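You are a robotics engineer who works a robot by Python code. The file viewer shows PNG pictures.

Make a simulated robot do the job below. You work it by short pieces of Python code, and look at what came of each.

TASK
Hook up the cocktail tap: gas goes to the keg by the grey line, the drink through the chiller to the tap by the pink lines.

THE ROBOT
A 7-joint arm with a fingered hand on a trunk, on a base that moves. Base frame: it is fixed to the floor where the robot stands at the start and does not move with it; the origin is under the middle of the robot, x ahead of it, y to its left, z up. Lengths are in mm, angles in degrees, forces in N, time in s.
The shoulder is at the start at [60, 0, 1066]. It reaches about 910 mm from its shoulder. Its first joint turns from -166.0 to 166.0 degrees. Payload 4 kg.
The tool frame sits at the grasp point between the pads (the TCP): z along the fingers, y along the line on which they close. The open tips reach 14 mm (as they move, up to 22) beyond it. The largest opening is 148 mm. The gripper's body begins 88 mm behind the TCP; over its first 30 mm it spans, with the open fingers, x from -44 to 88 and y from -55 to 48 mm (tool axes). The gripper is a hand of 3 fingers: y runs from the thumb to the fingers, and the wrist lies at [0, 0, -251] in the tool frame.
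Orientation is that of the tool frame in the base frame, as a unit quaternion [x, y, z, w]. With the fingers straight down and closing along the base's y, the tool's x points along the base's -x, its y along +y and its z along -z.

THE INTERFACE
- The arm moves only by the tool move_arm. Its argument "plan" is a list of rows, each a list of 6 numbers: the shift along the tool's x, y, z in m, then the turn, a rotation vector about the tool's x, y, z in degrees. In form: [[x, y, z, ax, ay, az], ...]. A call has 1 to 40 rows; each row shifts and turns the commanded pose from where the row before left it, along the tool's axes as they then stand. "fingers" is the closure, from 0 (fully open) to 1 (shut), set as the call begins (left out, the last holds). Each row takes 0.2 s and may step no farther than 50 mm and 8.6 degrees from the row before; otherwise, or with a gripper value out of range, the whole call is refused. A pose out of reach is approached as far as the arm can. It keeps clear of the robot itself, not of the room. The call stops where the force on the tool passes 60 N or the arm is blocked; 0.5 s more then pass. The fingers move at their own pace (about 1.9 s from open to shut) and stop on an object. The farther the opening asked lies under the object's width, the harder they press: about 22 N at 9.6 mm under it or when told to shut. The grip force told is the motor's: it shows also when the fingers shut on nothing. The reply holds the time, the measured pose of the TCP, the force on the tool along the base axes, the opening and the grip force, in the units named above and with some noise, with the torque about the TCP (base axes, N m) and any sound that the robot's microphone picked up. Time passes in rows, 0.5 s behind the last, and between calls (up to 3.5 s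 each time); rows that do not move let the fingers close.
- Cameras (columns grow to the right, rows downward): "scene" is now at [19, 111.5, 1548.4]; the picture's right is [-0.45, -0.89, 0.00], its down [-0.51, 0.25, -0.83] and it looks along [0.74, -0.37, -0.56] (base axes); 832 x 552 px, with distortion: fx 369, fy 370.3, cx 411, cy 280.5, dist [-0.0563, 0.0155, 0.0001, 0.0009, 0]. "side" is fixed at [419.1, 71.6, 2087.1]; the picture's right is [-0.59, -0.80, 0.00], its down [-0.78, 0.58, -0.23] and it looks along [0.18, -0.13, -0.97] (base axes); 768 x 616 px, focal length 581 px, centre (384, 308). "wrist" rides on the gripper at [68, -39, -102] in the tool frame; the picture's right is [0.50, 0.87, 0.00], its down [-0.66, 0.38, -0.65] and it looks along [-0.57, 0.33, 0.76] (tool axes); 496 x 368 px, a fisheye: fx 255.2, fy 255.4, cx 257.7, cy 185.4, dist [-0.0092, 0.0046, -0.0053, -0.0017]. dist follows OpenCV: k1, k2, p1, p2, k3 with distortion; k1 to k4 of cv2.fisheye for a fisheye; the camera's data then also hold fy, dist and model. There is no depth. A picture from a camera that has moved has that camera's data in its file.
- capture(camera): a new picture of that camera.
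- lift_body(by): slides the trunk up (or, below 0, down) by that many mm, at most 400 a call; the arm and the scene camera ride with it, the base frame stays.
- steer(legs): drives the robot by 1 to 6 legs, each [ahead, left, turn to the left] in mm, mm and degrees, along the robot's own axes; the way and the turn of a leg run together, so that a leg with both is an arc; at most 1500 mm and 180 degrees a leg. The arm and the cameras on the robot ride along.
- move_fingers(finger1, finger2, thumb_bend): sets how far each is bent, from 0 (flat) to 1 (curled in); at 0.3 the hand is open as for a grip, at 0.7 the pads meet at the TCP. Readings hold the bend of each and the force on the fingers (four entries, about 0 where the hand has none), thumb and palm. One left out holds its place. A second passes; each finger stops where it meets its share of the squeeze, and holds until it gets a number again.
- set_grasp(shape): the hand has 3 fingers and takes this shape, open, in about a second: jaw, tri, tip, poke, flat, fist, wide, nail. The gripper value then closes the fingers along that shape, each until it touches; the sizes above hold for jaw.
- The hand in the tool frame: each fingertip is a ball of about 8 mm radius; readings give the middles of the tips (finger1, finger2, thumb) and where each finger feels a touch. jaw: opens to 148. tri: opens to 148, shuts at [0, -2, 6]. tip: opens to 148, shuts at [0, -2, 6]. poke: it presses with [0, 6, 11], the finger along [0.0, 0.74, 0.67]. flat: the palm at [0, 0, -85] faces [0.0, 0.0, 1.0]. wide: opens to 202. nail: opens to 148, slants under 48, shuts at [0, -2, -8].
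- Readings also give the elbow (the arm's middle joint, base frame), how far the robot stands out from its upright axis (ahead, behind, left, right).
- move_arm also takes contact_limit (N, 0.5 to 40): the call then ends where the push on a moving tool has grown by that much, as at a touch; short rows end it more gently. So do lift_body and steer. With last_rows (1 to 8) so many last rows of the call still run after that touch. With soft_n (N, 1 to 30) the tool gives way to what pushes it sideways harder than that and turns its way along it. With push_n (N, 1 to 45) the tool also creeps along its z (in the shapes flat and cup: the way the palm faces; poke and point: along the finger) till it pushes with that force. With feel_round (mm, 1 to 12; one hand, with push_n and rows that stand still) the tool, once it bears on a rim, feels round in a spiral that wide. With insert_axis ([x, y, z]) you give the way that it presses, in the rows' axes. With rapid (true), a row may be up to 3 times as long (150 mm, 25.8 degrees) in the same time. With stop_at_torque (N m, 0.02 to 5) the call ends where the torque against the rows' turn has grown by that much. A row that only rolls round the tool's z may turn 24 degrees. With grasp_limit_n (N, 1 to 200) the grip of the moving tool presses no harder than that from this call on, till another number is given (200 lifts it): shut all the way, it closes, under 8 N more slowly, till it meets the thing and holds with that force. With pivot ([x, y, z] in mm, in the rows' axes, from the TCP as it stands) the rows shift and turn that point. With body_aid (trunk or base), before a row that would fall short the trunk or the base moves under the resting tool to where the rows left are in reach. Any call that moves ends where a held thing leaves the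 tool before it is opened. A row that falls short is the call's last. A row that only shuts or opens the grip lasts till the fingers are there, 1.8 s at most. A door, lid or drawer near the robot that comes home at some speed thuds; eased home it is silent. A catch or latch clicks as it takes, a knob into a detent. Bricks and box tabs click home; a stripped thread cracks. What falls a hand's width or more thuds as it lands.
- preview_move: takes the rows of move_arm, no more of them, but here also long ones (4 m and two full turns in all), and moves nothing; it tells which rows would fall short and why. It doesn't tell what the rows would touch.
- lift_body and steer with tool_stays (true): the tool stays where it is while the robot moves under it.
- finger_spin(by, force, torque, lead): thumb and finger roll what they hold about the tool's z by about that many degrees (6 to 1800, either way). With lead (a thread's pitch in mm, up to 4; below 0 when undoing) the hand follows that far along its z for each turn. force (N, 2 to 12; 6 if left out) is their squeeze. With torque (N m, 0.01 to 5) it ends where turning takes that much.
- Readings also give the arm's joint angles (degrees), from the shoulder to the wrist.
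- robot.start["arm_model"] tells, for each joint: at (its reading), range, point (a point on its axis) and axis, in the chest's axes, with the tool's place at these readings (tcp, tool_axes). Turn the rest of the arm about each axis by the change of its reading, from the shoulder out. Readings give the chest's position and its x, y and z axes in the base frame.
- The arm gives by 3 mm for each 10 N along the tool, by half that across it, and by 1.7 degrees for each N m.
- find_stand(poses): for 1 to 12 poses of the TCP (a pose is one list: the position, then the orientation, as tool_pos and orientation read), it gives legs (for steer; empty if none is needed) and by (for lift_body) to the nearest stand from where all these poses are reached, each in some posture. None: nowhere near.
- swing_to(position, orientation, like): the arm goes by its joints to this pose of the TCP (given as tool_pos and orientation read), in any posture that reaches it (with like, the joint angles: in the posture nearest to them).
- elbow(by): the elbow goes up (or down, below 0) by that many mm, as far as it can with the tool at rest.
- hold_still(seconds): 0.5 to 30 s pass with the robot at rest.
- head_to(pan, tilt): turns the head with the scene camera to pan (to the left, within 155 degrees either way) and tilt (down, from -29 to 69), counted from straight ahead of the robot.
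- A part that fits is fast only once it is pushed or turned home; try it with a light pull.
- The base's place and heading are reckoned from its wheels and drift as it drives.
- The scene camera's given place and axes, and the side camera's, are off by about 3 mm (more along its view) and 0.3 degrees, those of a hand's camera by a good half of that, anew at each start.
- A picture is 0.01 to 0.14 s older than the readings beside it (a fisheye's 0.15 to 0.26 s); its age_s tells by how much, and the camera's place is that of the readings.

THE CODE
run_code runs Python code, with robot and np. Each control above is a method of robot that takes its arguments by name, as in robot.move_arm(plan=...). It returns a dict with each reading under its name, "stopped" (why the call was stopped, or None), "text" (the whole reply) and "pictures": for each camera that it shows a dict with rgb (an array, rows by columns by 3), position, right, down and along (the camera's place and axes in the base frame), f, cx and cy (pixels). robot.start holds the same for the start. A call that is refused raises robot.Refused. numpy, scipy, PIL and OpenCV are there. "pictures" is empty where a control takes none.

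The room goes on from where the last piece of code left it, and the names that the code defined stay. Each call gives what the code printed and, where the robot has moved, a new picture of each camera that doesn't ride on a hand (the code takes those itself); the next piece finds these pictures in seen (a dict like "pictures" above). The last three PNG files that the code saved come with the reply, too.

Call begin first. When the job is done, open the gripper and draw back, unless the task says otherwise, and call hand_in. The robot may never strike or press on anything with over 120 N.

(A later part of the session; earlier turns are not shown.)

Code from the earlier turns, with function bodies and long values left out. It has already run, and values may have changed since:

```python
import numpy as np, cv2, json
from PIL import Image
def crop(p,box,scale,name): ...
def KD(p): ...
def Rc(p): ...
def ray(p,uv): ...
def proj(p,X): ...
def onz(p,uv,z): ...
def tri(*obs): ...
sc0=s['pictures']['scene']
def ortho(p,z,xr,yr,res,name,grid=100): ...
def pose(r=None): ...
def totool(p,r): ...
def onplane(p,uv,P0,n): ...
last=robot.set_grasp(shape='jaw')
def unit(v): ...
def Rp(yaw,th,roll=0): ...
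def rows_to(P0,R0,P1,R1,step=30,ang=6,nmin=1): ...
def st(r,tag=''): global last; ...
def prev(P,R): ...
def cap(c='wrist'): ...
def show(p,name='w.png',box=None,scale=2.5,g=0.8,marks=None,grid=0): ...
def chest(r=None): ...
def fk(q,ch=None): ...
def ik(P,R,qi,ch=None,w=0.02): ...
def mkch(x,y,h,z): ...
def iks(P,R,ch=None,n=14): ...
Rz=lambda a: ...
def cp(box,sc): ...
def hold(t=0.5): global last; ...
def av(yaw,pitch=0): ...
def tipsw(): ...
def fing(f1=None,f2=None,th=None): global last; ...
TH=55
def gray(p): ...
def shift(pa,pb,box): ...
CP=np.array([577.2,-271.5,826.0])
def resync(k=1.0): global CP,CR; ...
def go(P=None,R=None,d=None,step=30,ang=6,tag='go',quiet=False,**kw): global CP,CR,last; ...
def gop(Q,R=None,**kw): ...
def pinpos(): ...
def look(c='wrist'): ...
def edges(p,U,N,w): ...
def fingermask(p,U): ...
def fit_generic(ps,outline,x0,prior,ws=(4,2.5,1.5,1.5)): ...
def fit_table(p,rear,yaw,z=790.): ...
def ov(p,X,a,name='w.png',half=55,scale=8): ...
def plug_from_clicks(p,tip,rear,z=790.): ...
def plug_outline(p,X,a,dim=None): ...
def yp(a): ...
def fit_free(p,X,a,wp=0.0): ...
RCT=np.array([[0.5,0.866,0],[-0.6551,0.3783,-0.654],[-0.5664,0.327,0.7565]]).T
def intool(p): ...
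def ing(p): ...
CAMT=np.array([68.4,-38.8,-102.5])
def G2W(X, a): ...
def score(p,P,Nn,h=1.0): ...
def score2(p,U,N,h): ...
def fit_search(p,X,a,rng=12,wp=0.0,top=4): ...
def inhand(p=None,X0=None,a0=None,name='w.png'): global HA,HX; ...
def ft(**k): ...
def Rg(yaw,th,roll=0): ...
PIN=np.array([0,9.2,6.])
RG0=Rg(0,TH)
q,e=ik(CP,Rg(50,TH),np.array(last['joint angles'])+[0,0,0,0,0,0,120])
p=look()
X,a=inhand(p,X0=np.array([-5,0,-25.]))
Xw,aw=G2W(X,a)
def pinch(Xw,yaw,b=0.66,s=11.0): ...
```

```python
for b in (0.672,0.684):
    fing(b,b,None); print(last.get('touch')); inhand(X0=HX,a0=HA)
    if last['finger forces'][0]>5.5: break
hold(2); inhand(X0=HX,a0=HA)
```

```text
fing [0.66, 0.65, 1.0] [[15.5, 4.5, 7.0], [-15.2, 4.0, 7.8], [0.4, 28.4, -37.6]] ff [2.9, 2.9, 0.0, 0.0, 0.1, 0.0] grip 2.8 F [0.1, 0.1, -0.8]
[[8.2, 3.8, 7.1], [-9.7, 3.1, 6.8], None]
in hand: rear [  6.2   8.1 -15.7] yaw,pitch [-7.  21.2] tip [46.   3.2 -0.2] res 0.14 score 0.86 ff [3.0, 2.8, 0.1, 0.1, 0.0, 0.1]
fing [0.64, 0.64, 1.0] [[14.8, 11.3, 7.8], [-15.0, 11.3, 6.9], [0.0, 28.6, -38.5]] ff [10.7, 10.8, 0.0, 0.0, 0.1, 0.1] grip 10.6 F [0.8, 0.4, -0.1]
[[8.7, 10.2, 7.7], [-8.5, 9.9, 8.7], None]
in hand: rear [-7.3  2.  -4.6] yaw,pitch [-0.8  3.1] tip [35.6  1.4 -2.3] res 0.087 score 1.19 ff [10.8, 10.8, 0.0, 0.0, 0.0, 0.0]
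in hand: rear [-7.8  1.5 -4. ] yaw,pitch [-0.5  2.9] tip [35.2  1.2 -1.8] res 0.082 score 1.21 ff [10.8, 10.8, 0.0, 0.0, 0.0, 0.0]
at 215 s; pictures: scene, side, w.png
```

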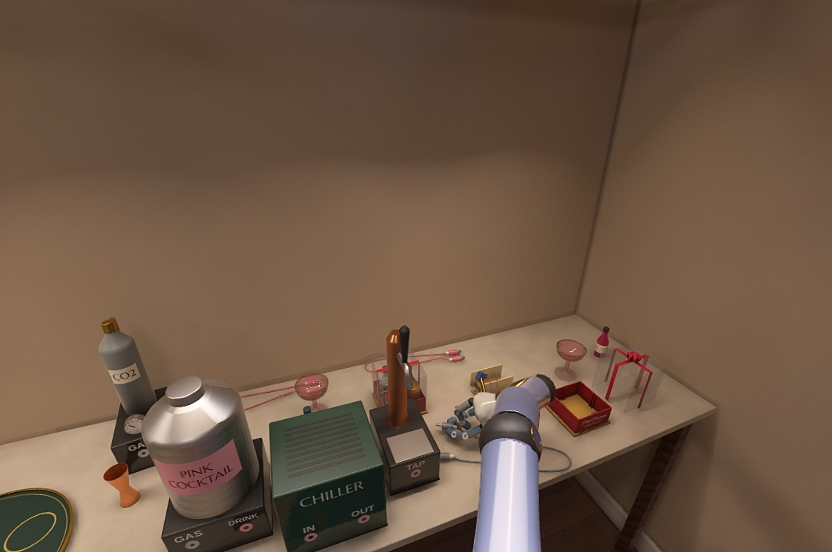

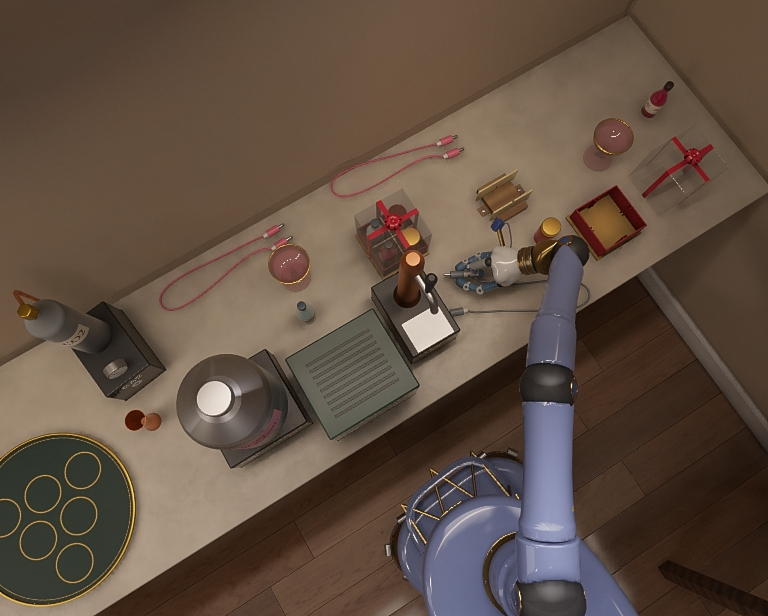

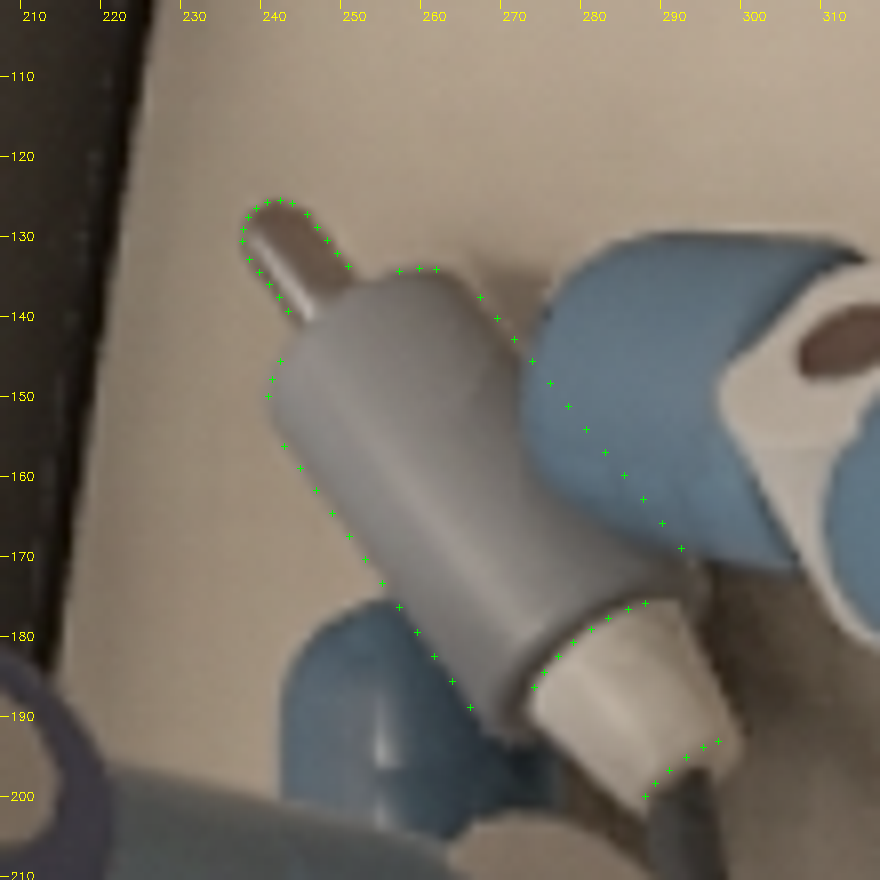

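```python
def lift(by,**k):
    global last,CP
    last=robot.lift_body(by=by,**k); hold(); resync(); print('lift',last['tool_pos'],last['trunk travel left (down, up)'],last['stopped'])
robot.head_to(pan=-35,tilt=25)
gop([560,-350,960],Rg(45,55),step=15)
lift(last['trunk travel left (down, up)'][1]-5)
gop([520,-340,1200],Rg(25,65),step=15); print(last['joint angles'])
P=np.array([470,-330,1480]); prev(P-Rg(10,85)@PIN,Rg(10,85))
inhand(X0=HX,a0=HA)
```

```text
go P [559.4, -350.9, 972.2] err [-0.9 -1.2  1.2] [ 0.1 -0.3  0.5] F [0.0, -0.2, -1.1] ff [10.8, 10.9, 0.0, 0.0, 0.1, 0.0] stop None
lift [558.8, -351.2, 1056.2] [-585.0, 5.0] None
go P [518.8, -340.4, 1211.4] err [0.2 0.3 0.5] [-0.1  0.   0.2] F [-0.5, -0.4, -0.7] ff [10.8, 10.8, 0.0, 0.1, 0.0, 0.0] stop None
[32.2, 35.4, -41.3, 86.1, 86.7, 91.5, 64.5]
every row is in reach
fingertips at the last pose, as now bent (base frame): [[474.0, -343.0, 1478.0], [468.0, -316.0, 1478.0], [425.0, -338.0, 1464.0]]
in hand: rear [-7.8  1.1 -4. ] yaw,pitch [-0.   5.2] tip [35.   1.1 -0. ] res 0.096 score 1.35 ff [10.8, 10.8, 0.1, 0.0, 0.0, 0.1]
at 224 s; pictures: scene, side, w.png
```

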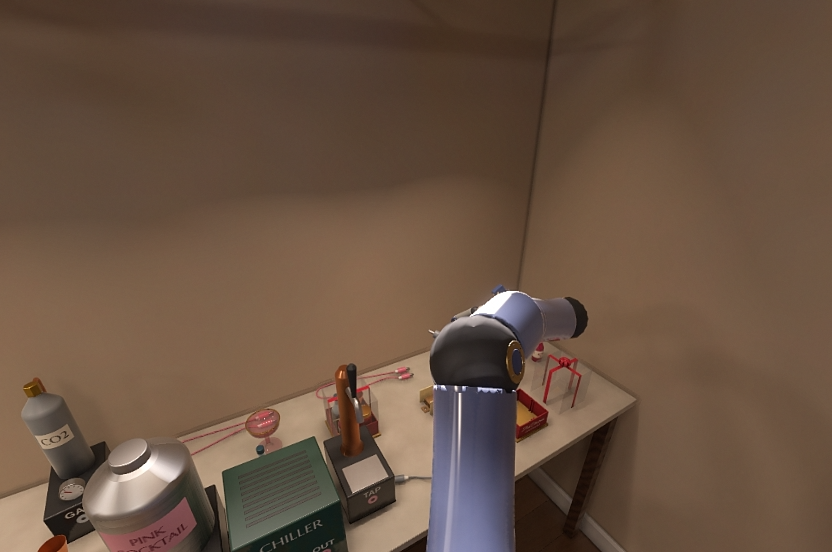

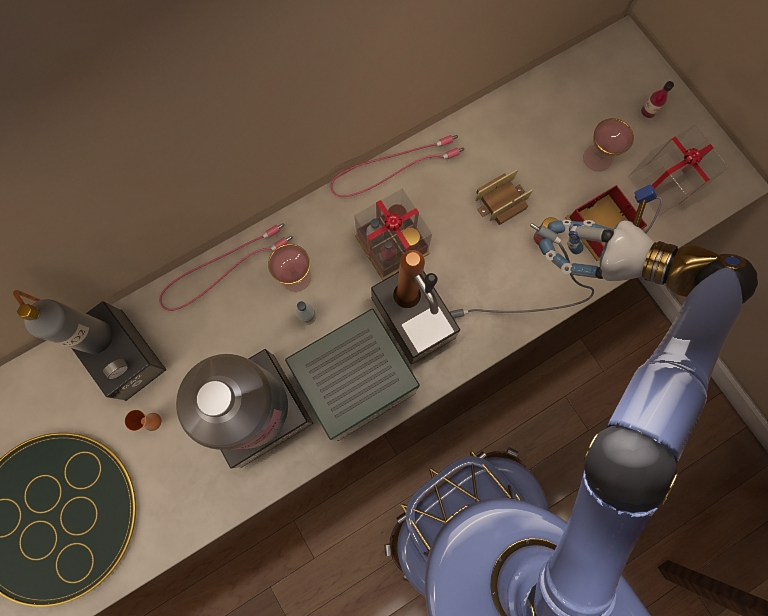

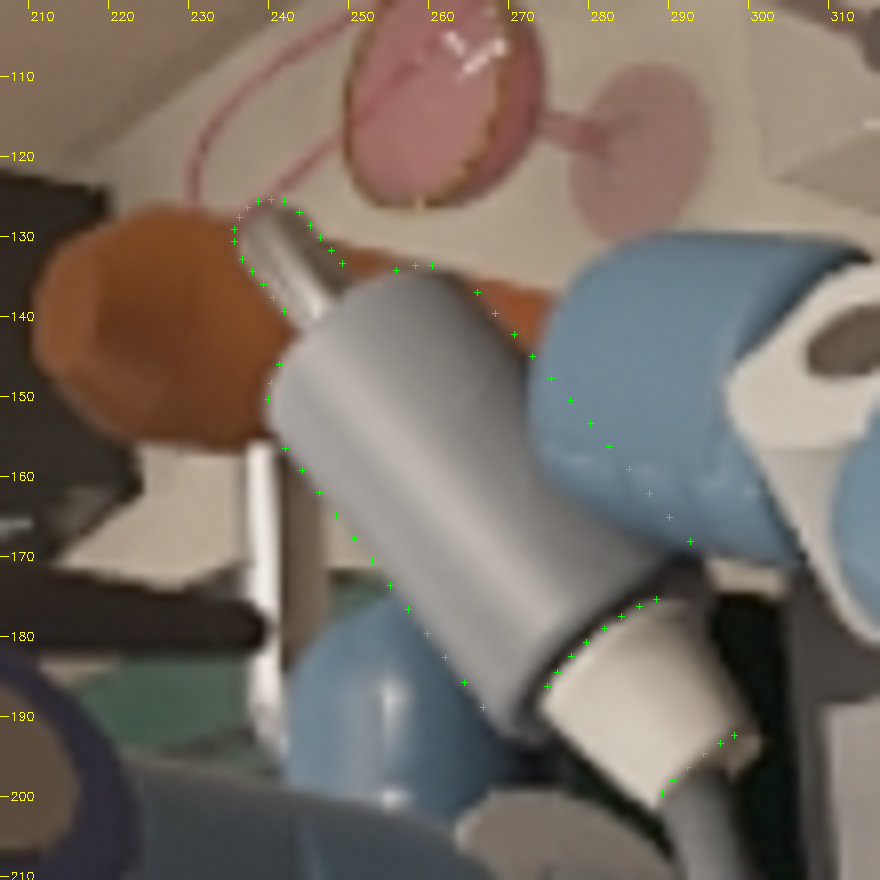

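```python
gop([500,-335,1340],Rg(15,78),step=12)
gop([490,-335,1490],Rg(10,85),step=10); print(last['joint angles'])
hold(1.5)
inhand(X0=HX,a0=HA,name=None)
p=look(); show(p,'w.png',scale=2)
```

```text
go P [496.9, -336.0, 1350.2] err [ 0.7  0.  -0. ] [-0.2 -0.3  0.2] F [0.0, 0.2, -0.4] ff [10.8, 10.9, 0.0, 0.0, 0.1, 0.1] stop None
go P [484.6, -335.6, 1501.2] err [-0.3  0.3  1.5] [-0.  -0.1  0.1] F [0.7, -0.5, -1.3] ff [10.9, 10.9, 0.0, 0.0, 0.0, 0.0] stop None
[30.7, 13.5, -43.1, 77.2, 94.0, 82.9, 93.4]
in hand: rear [-6.8  2.3 -6.2] yaw,pitch [-0.4  7.3] tip [35.9  2.  -0.7] res 0.132 score 1.29 ff [10.8, 10.8, 0.0, 0.1, 0.0, 0.1]
at 235 s; pictures: scene, side, w.png
```

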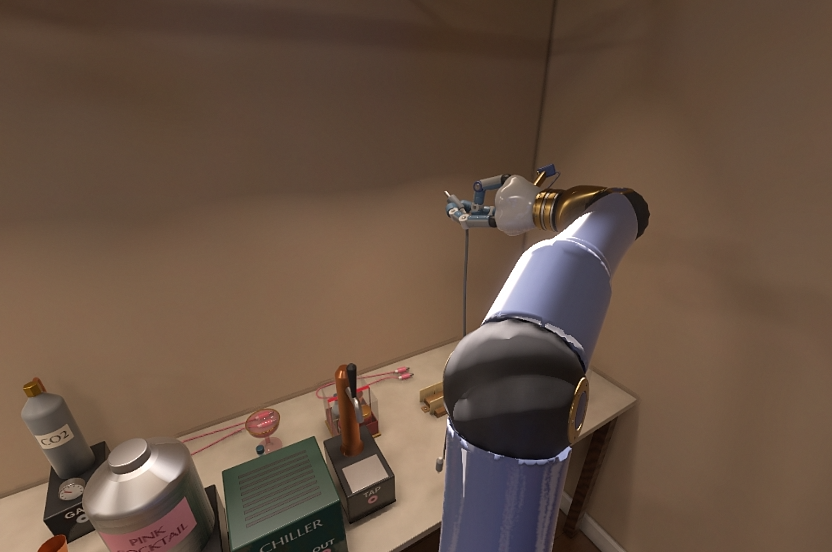

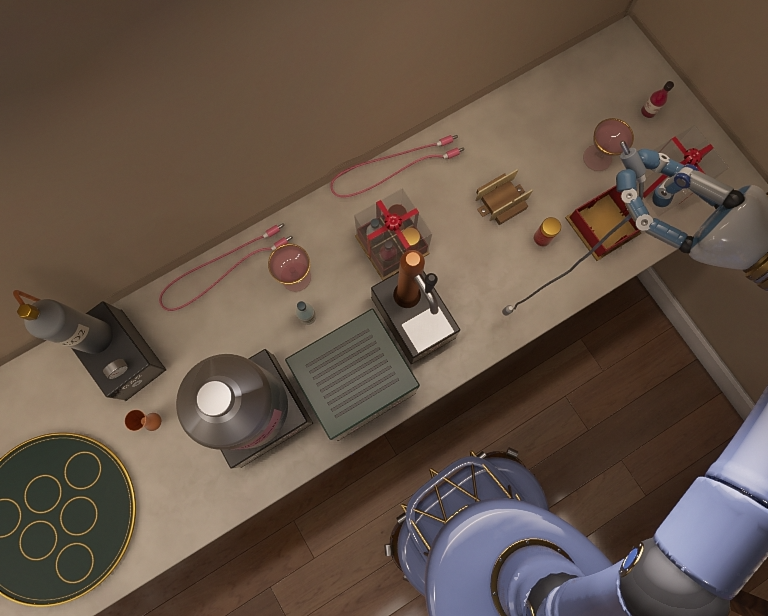

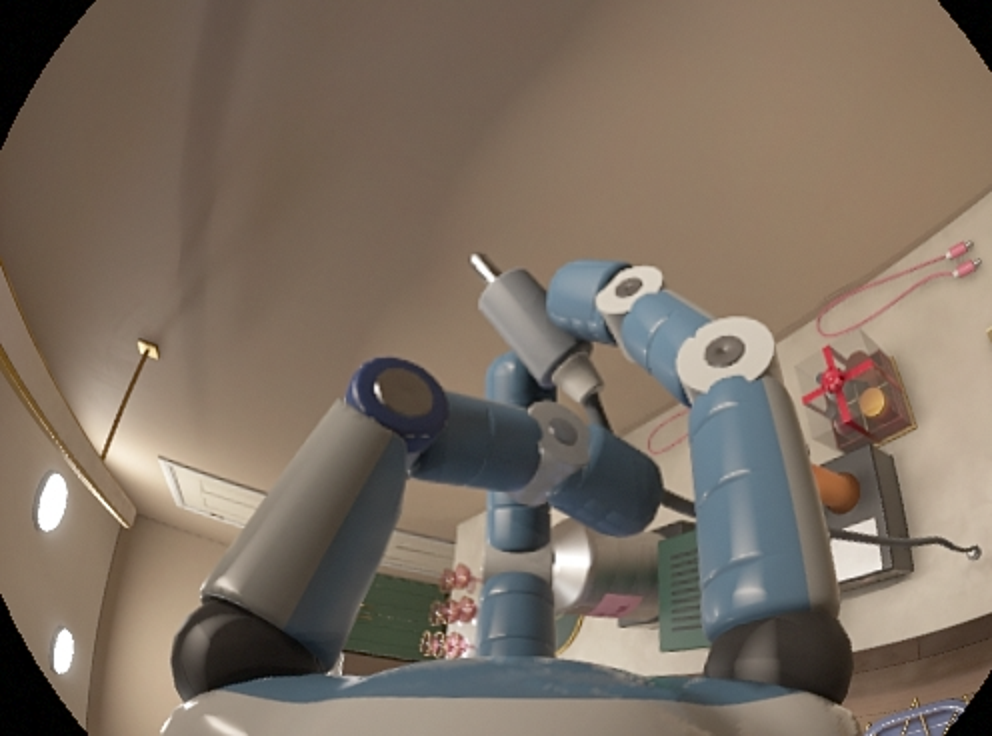

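```python
print(tri((seen['scene'],(439,465)),(seen['side'],(508,310))))
def drive(legs,**k):
    global last
    r=robot.steer(legs=legs,**k); hold(); resync(); print('base',last['robot x, y, heading'],'tool',last['tool_pos'],'stop',r['stopped'],'ff',last['finger forces'])
drive([[-100,0,0]])
drive([[0,700,0]])
robot.head_to(pan=-25,tilt=42); hold(2)
```

```text
(array([ 486.1, -313.5,  856.8]), array([0.8, 0.8]))
base [-99.9, -1.3, 0.0] tool [386.9, -336.4, 1501.2] stop None ff [10.8, 10.7, 0.0, 0.0, 0.0, 0.0]
base [-110.4, 691.5, 0.9] tool [381.0, 363.0, 1501.6] stop None ff [10.8, 10.7, 0.0, 0.0, 0.0, 0.0]
at 250 s; pictures: scene, side
```

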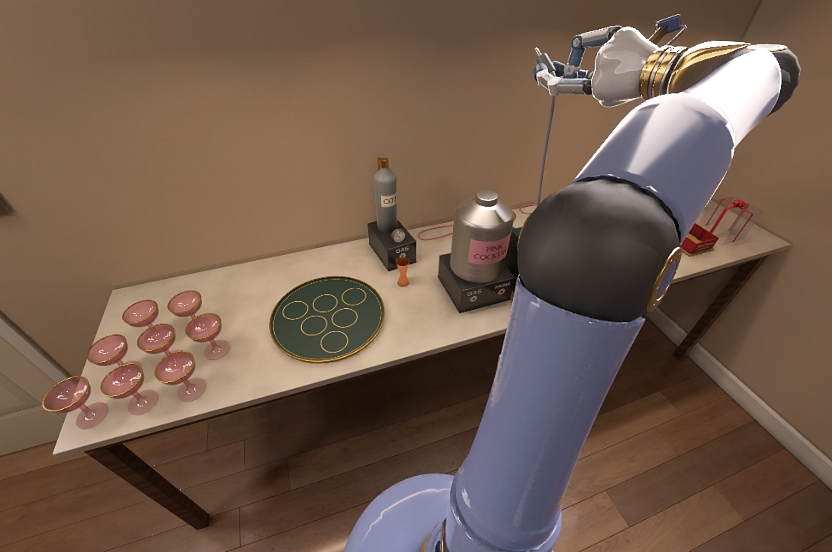

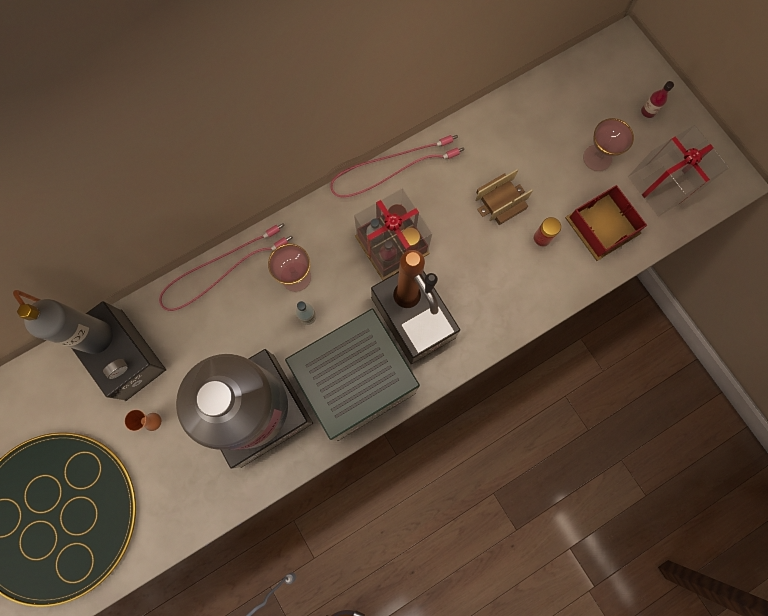

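```python
LM={'kegtop':(644.8,252.8,1124.8),'gastop':(952.7,427.4,1129.4),'jigger':(761.8,454.7,873.2),'gassock':(835.5,422.5,836.7),'kegFL':(564.6,345.6,879.6),'gasFL':(831.5,472,884.6)}
show(seen['scene'],'a.png',box=(340,140,560,330),scale=5,marks=proj(seen['scene'],list(LM.values())),grid=20)
prev(np.array([640,455,1480])-Rg(0,85)@PIN,Rg(0,85))
```

```text
every row is in reach
fingertips at the last pose, as now bent (base frame): [[642.0, 440.0, 1478.0], [641.0, 468.0, 1478.0], [595.0, 454.0, 1465.0]]
at 253 s; pictures: scene, side, a.png
```

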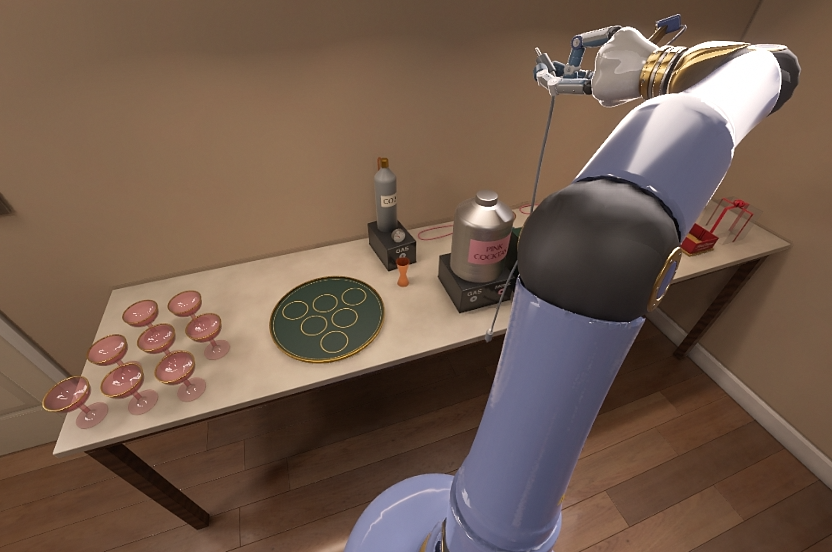

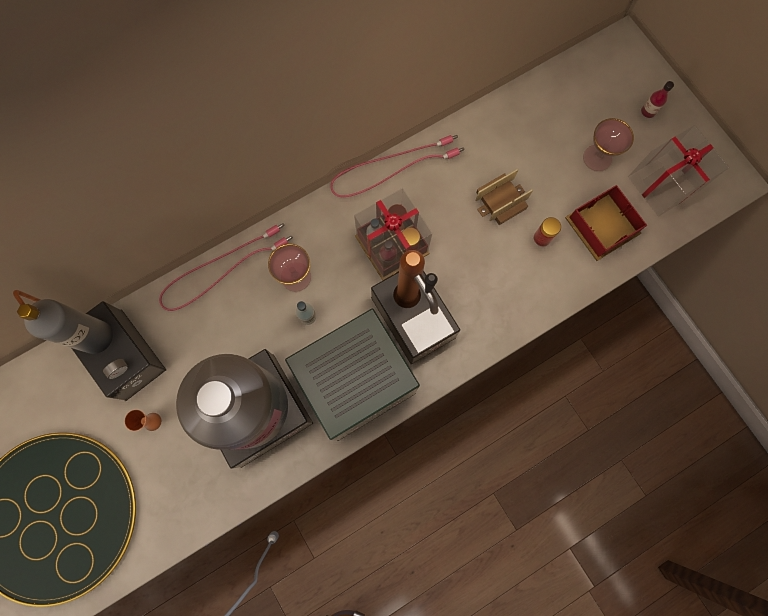

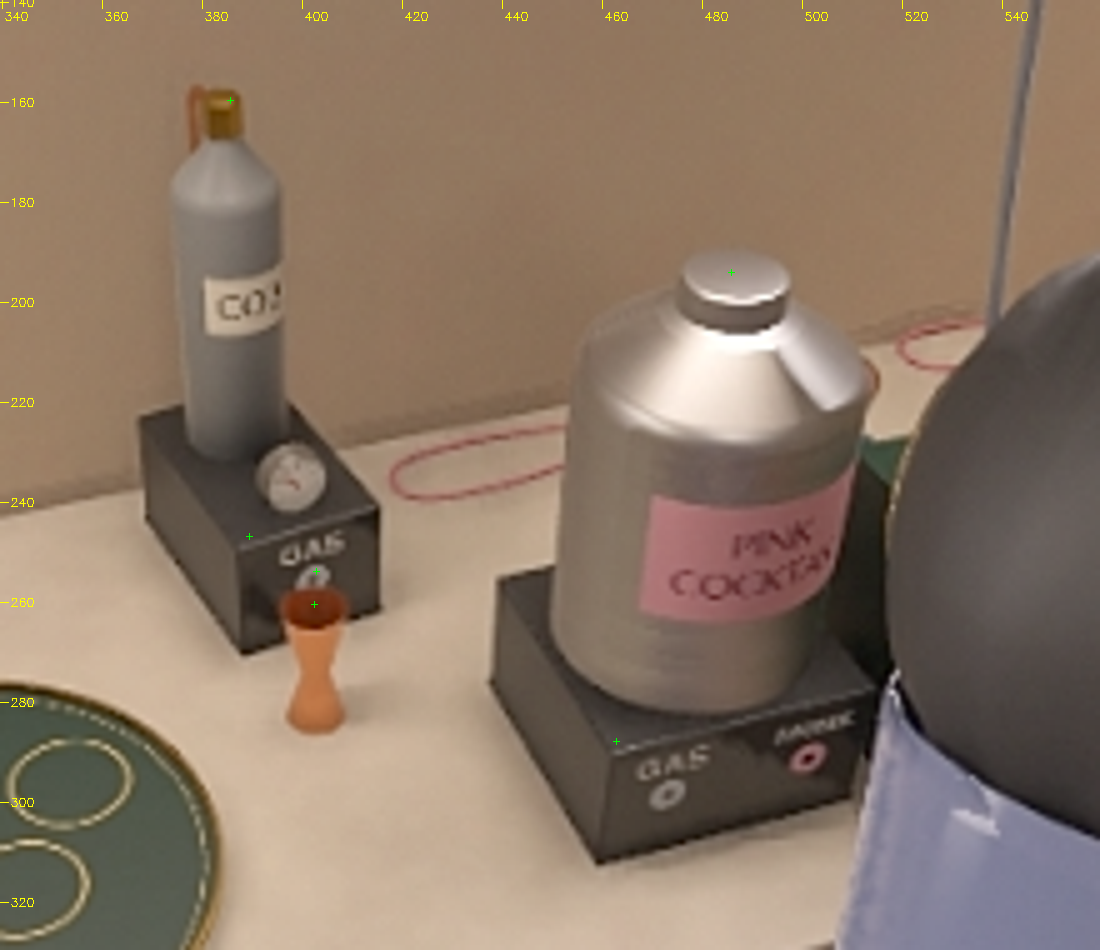

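```python
def swingstack(n=6,dt=0.5,cam='side'):
    ims=[]
    for i in range(n):
        hold(dt); ims.append(cap(cam)['rgb'])
    return np.array(ims)
S1=swingstack(8); hold(20); S2=swingstack(8)
out=[]
for S in (S1,S2):
    med=np.median(S,0); k=np.abs(S-med).sum(-1).argmax(0); im=np.take_along_axis(S,k[None,...,None],0)[0]
    out.append(show({'rgb':im},None,box=(190,480,370,616),scale=4))
Image.fromarray(np.hstack(out)).save('a.png'); print(last['clock'])
```

```text
286.1
at 286 s; pictures: scene, side, a.png
```

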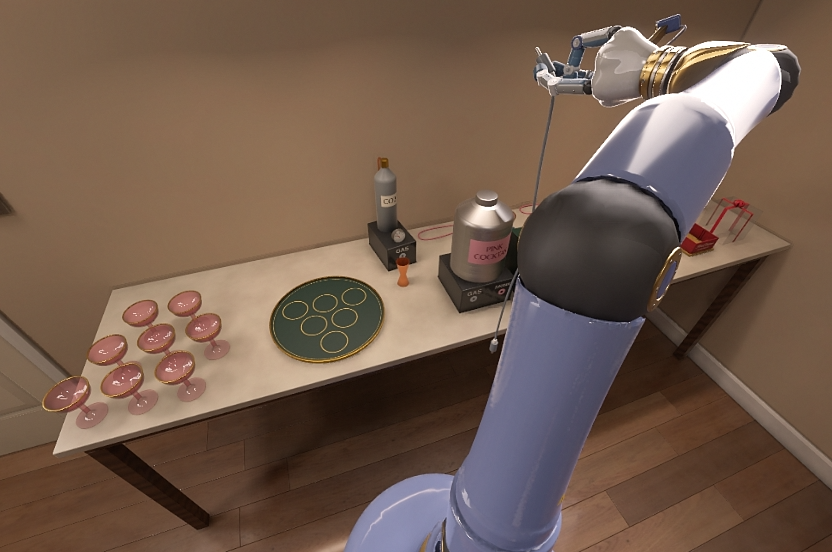

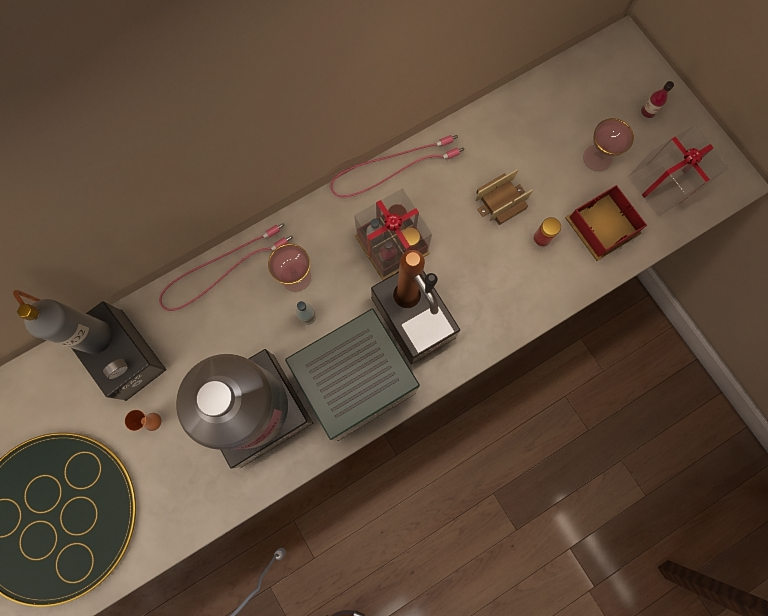

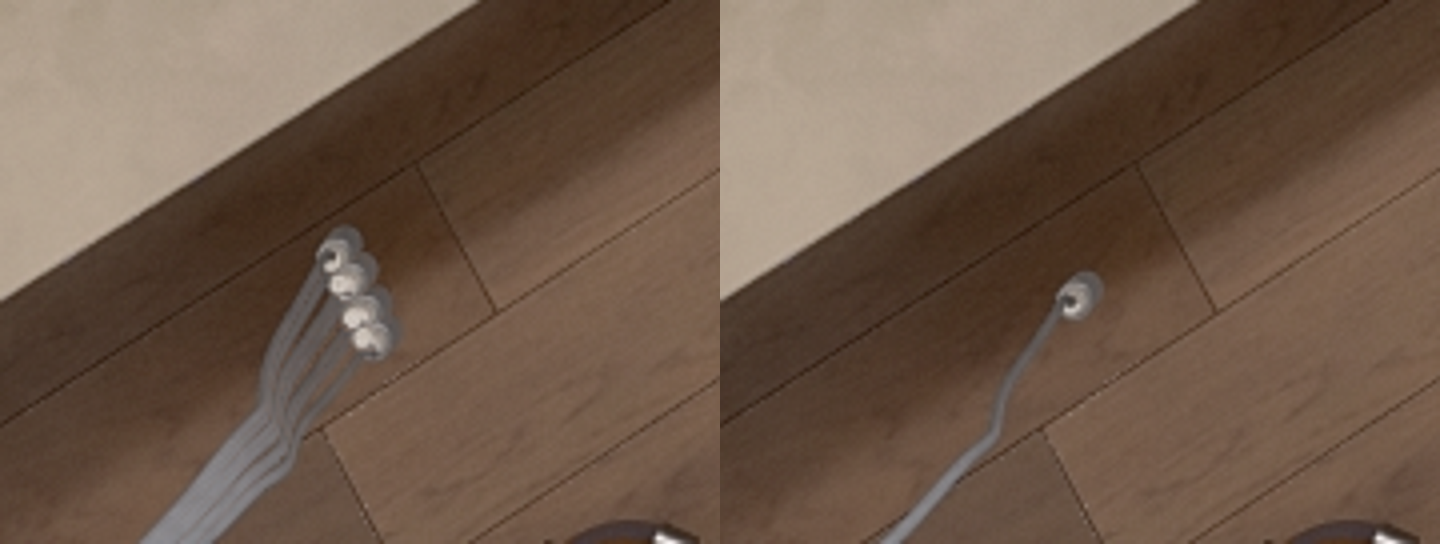

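```python
H,e=tri((seen['scene'],(494,345)),(seen['side'],(280,553))); print(H,e,pinpos()); off=H-pinpos()
gop([400,470-off[1],1490],Rg(5,85),step=7,ang=1)
gop([645-off[0],475-off[1],1490],Rg(5,85),step=8); print(last['joint angles'])
hold(6)
```

```text
[369.  362.8 850.2] [2.5 2.5] [ 386.1  364.  1491.9]
go P [396.0, 470.5, 1498.8] err [ 1.2 -0.3 -0.9] [-0.2 -0.2  0.1] F [-0.8, 0.1, -0.3] ff [10.8, 10.6, 0.0, 0.0, 0.0, 0.0] stop None
go P [655.2, 477.4, 1500.5] err [-1.7  1.6  0.8] [-0.1  0.  -0.3] F [0.7, -1.1, -0.9] ff [10.7, 10.7, 0.1, 0.0, 0.0, 0.1] stop None
[15.3, 32.6, -27.2, 47.3, 82.6, 42.7, 114.6]
at 303 s; pictures: scene, side
```

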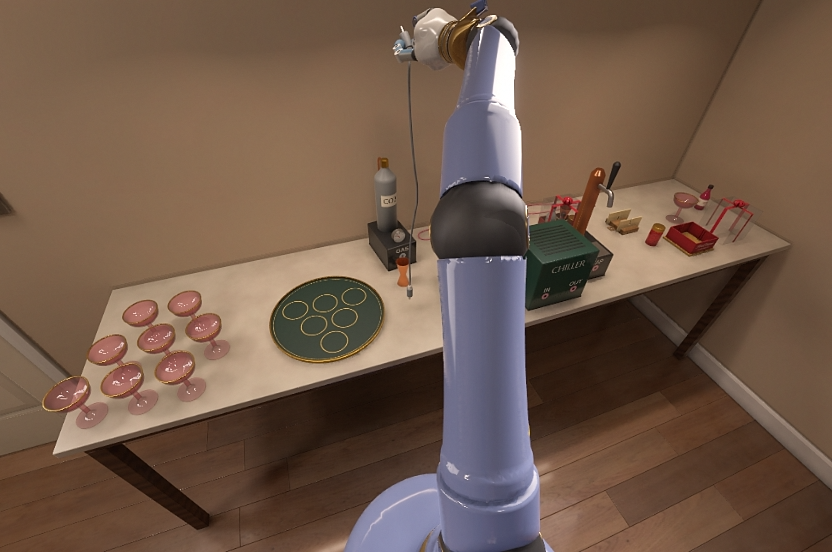

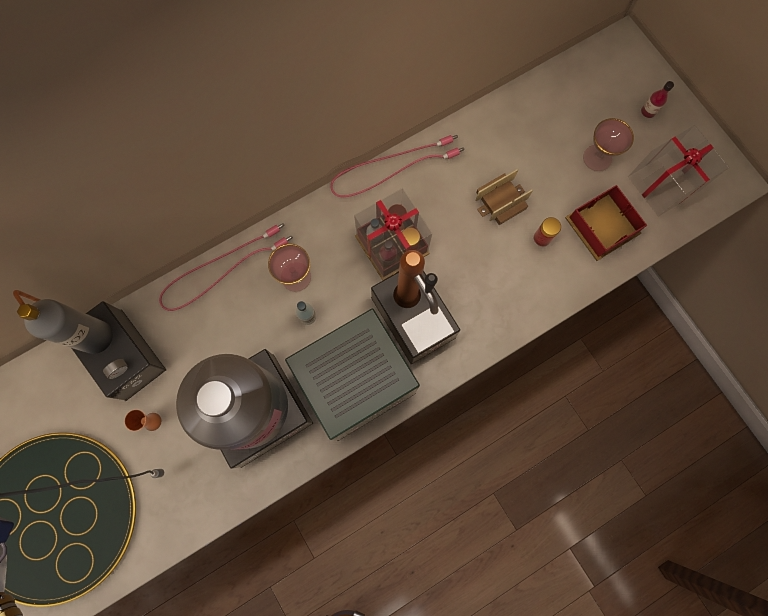

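```python
Q=pinpos()
gop(Q+[0,0,-44],step=4)
gop(Q+[-90,0,-66],step=5)
gop(Q+[-150,0,-130],step=6)
gop(Q+[-190,0,-250],Rg(5,75),step=8)
hold(1)
```

```text
go P [658.1, 476.0, 1455.5] err [ 1.2  0.2 -0.2] [-0.2 -0.1 -0.3] F [0.5, -0.1, -0.3] ff [10.7, 10.7, 0.0, 0.0, 0.0, 0.1] stop None
go P [566.7, 476.5, 1433.4] err [-0.2  0.7 -0.3] [-0.2 -0.1 -0.3] F [0.2, 0.2, -0.4] ff [10.6, 10.6, 0.0, 0.0, 0.0, 0.0] stop None
go P [508.0, 475.0, 1368.9] err [ 1.1 -0.8 -0.8] [-0.2 -0.1 -0.3] F [0.8, 0.1, -0.2] ff [10.7, 10.7, 0.1, 0.0, 0.0, 0.0] stop None
go P [467.8, 476.0, 1248.1] err [-0.9  0.  -2.3] [-0.2 -0.2 -0.1] F [-0.2, 0.0, -0.5] ff [10.6, 10.7, 0.0, 0.1, 0.0, 0.0] stop None
at 318 s; pictures: scene, side
```

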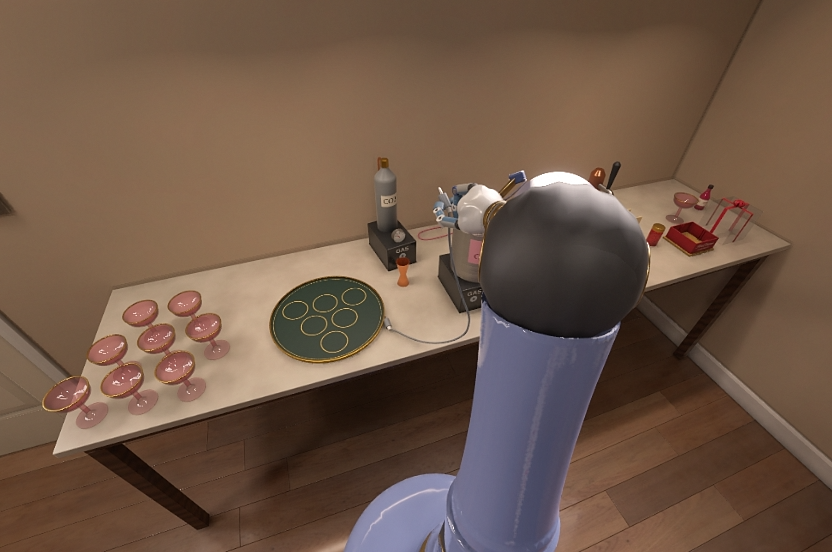

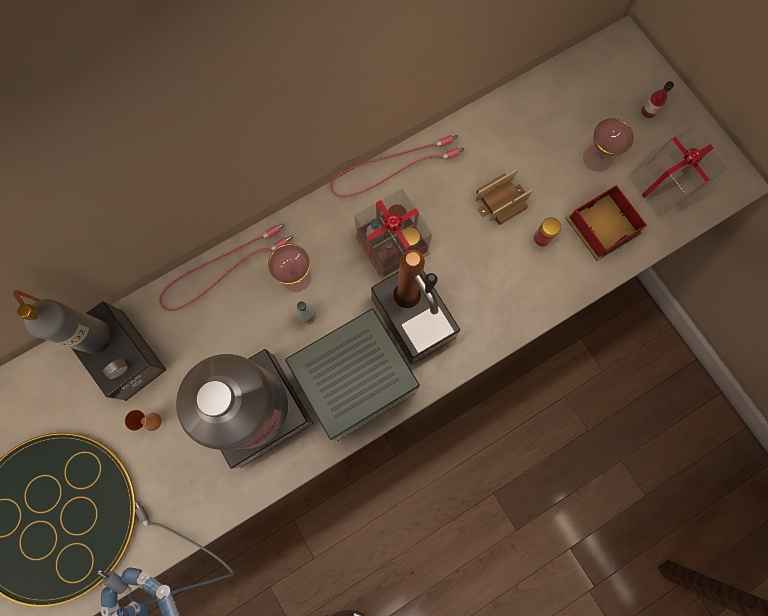

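```python
sg=onz(seen['scene'] if False else sc0,(207.0,461.7),836.7); print('kegGAS',sg)
for n,uv in dict(kegDRINK=(255.8,446.3),IN=(316.2,454.2),OUT=(365,437.8),TAP=(413.3,397.6)).items(): print(n,onz(sc0,uv,835))
gop([430,380,1060],Rg(0,55),step=10); print(last['joint angles'])
lift(-100)
gop([470,320,870],Rg(-4,50),step=10); print(last['joint angles'])
p=look(); show(p,'a.png',grid=50); inhand(p,X0=HX,a0=HA)
```

```text
kegGAS [555.  306.3 836.7]
kegDRINK [548.7 211.1 835. ]
IN [476.5 100.8 835. ]
OUT [467.6  -2.7 835. ]
TAP [ 515.1 -141.8  835. ]
go P [430.0, 379.9, 1069.9] err [-0.4 -0.1 -1.1] [-0.1 -0.4  0.1] F [-0.5, 0.1, -1.5] ff [10.7, 10.7, 0.0, 0.0, 0.0, 0.0] stop None
[24.3, 29.1, -30.7, 114.4, 100.9, 50.5, 53.0]
lift [430.3, 379.4, 969.1] [-485.0, 105.0] None
go P [471.4, 320.7, 880.9] err [ 0.1  0.8 -0. ] [-0.1 -0.1  0. ] F [-0.4, 0.3, -0.4] ff [10.7, 10.7, 0.0, 0.0, 0.0, 0.0] stop None
[27.9, 46.4, -28.1, 98.6, 103.6, 47.0, 58.0]
in hand: rear [-9.3  0.1 -5. ] yaw,pitch [ 5. 10.] tip [32.9  3.8  2.5] res 0.12 score 1.21 ff [10.6, 10.7, 0.1, 0.0, 0.1, 0.0]
at 328 s; pictures: scene, side, a.png, w.png
```

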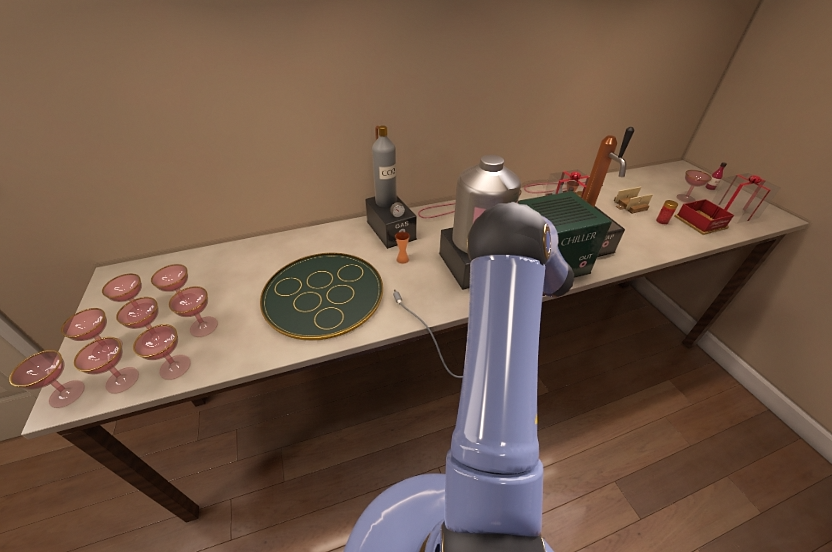

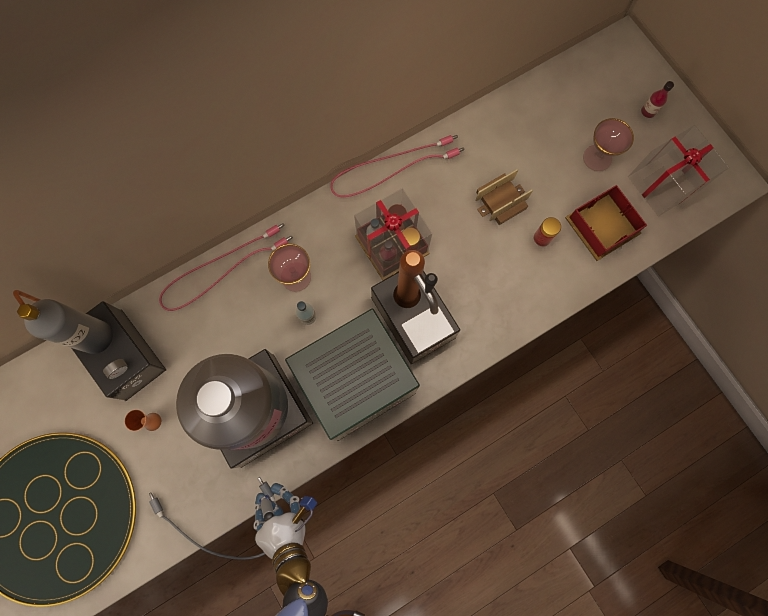

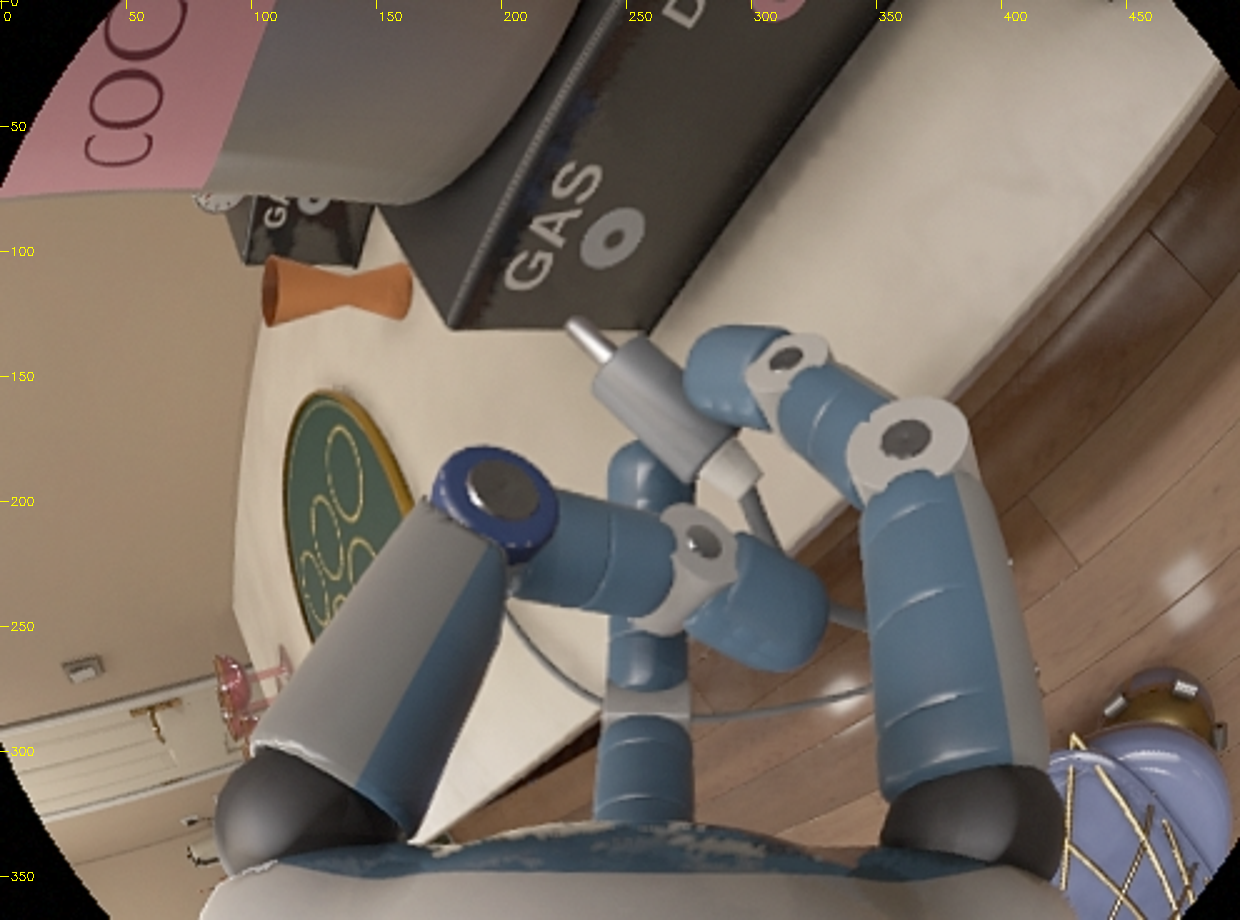

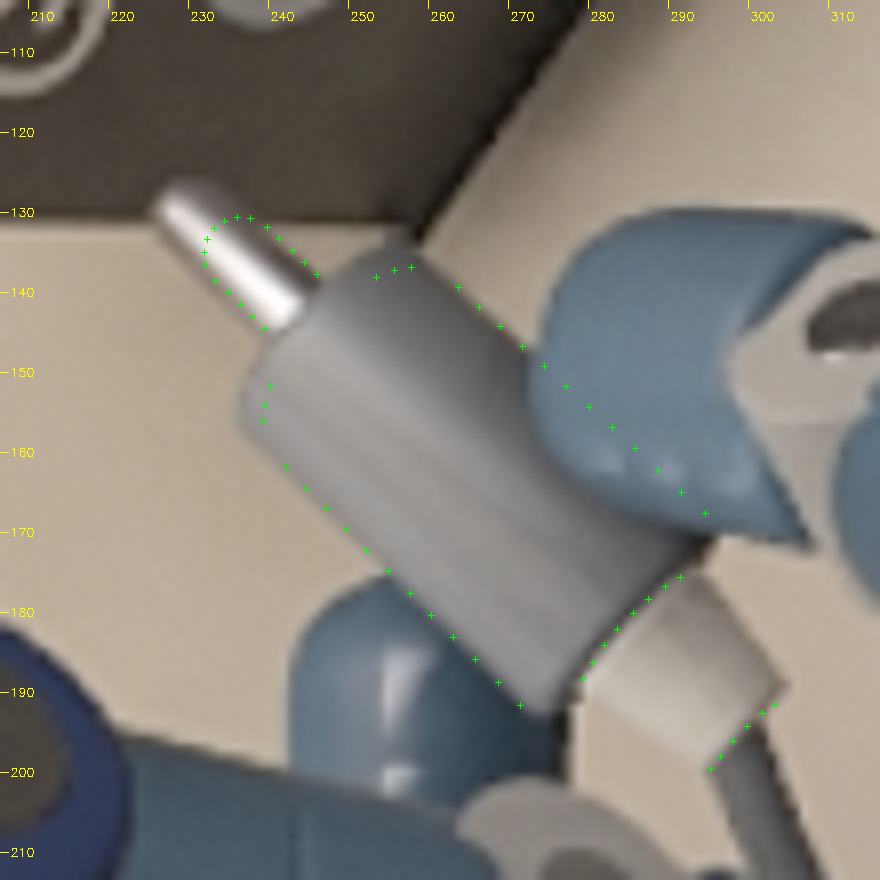

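```python
def fixcam(p):
    q=dict(p); Rt=Rc(p)@RCT.T; q['position']=p['CP']+Rt@CAMT; return q
def fit_hand(q,X,a):
    def pr(x):
        aa=av(x[3],x[4]); c=x[:3]+aa*(-x[0]/aa[0])
        return np.r_[0.01*(x[:3]-X),0.25*(c[1]-PY)]
    x,e=fit_generic([q],lambda p,x:plug_outline(p,x[:3],av(x[3],x[4])),np.r_[X,yp(a)],pr,ws=(5,3,2,1.5,1.2))
    return x[:3],av(x[3],x[4]),e
PY=0.0
def inhand(p=None,X0=None,a0=None,name='w.png',wide=False):
    global HX,HA
    p=p or look(); q=ing(p); best=None
    starts=[] if X0 is None else [(X0,a0 if a0 is not None else av(0))]
    if wide or X0 is None:
        starts+=[(np.array([0,0,z])-s*av(0,pt),av(0,pt)) for pt in (-6,2,10,18,26,34) for s in (8,12) for z in (-3.,1.)]
    for X,a in starts:
        X,a,e=fit_hand(q,X,a); sc=score(q,*plug_outline(q,X,a),0.75)
        if best is None or sc>best[3]: best=(X,a,e,sc)
    X,a,e,sc=best
    print('t',last['clock'],'in hand: rear',X,'yaw,pitch',yp(a),'tip',X+43*a,'res',round(e,3),'score',round(sc,2),'ff',last['finger forces'][:2])
    if name: ov(q,X,a,name)
    HX,HA=X,a; return X,a
pa=p; inhand(pa,wide=True)
gop([480,275,845],Rg(-4,42),step=10); pb=look(); inhand(pb,X0=HX,a0=HA,name=None)
gop([490,335,835],Rg(-4,38),step=10); pc=look(); inhand(pc,X0=HX,a0=HA,name=None)
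Image.fromarray(np.hstack([show(fixcam(p),None,box=(150,0,350,200),scale=2.6,grid=20,marks=proj(fixcam(p),sg)) for p in (pa,pb,pc)])).save('a.png')
```

```text
t 328.2 in hand: rear [-8.5 -0.3 -4.7] yaw,pitch [ 1.4 19.1] tip [32.1  0.7  9.3] res 0.044 score 1.3 ff [10.6, 10.7]
go P [482.6, 275.3, 856.9] err [-0.2  0.5  1.3] [-0.2  0.2  0.2] F [0.7, 0.6, -0.8] ff [10.7, 10.7, 0.0, 0.0, 0.0, 0.0] stop None
t 330.3 in hand: rear [-8.9 -0.5 -4.3] yaw,pitch [ 2.1 17.7] tip [32.   1.   8.8] res 0.164 score 1.32 ff [10.7, 10.8]
go P [493.0, 335.7, 845.7] err [-0.5  0.9  0.3] [-0.1  0.1 -0. ] F [0.1, -0.2, -0.1] ff [10.7, 10.7, 0.0, 0.0, 0.0, 0.0] stop None
t 332.6 in hand: rear [-8.   0.5 -5.6] yaw,pitch [-0.6 21.7] tip [32.   0.  10.3] res 0.102 score 1.35 ff [10.7, 10.8]
at 333 s; pictures: scene, side, w.png, a.png
```

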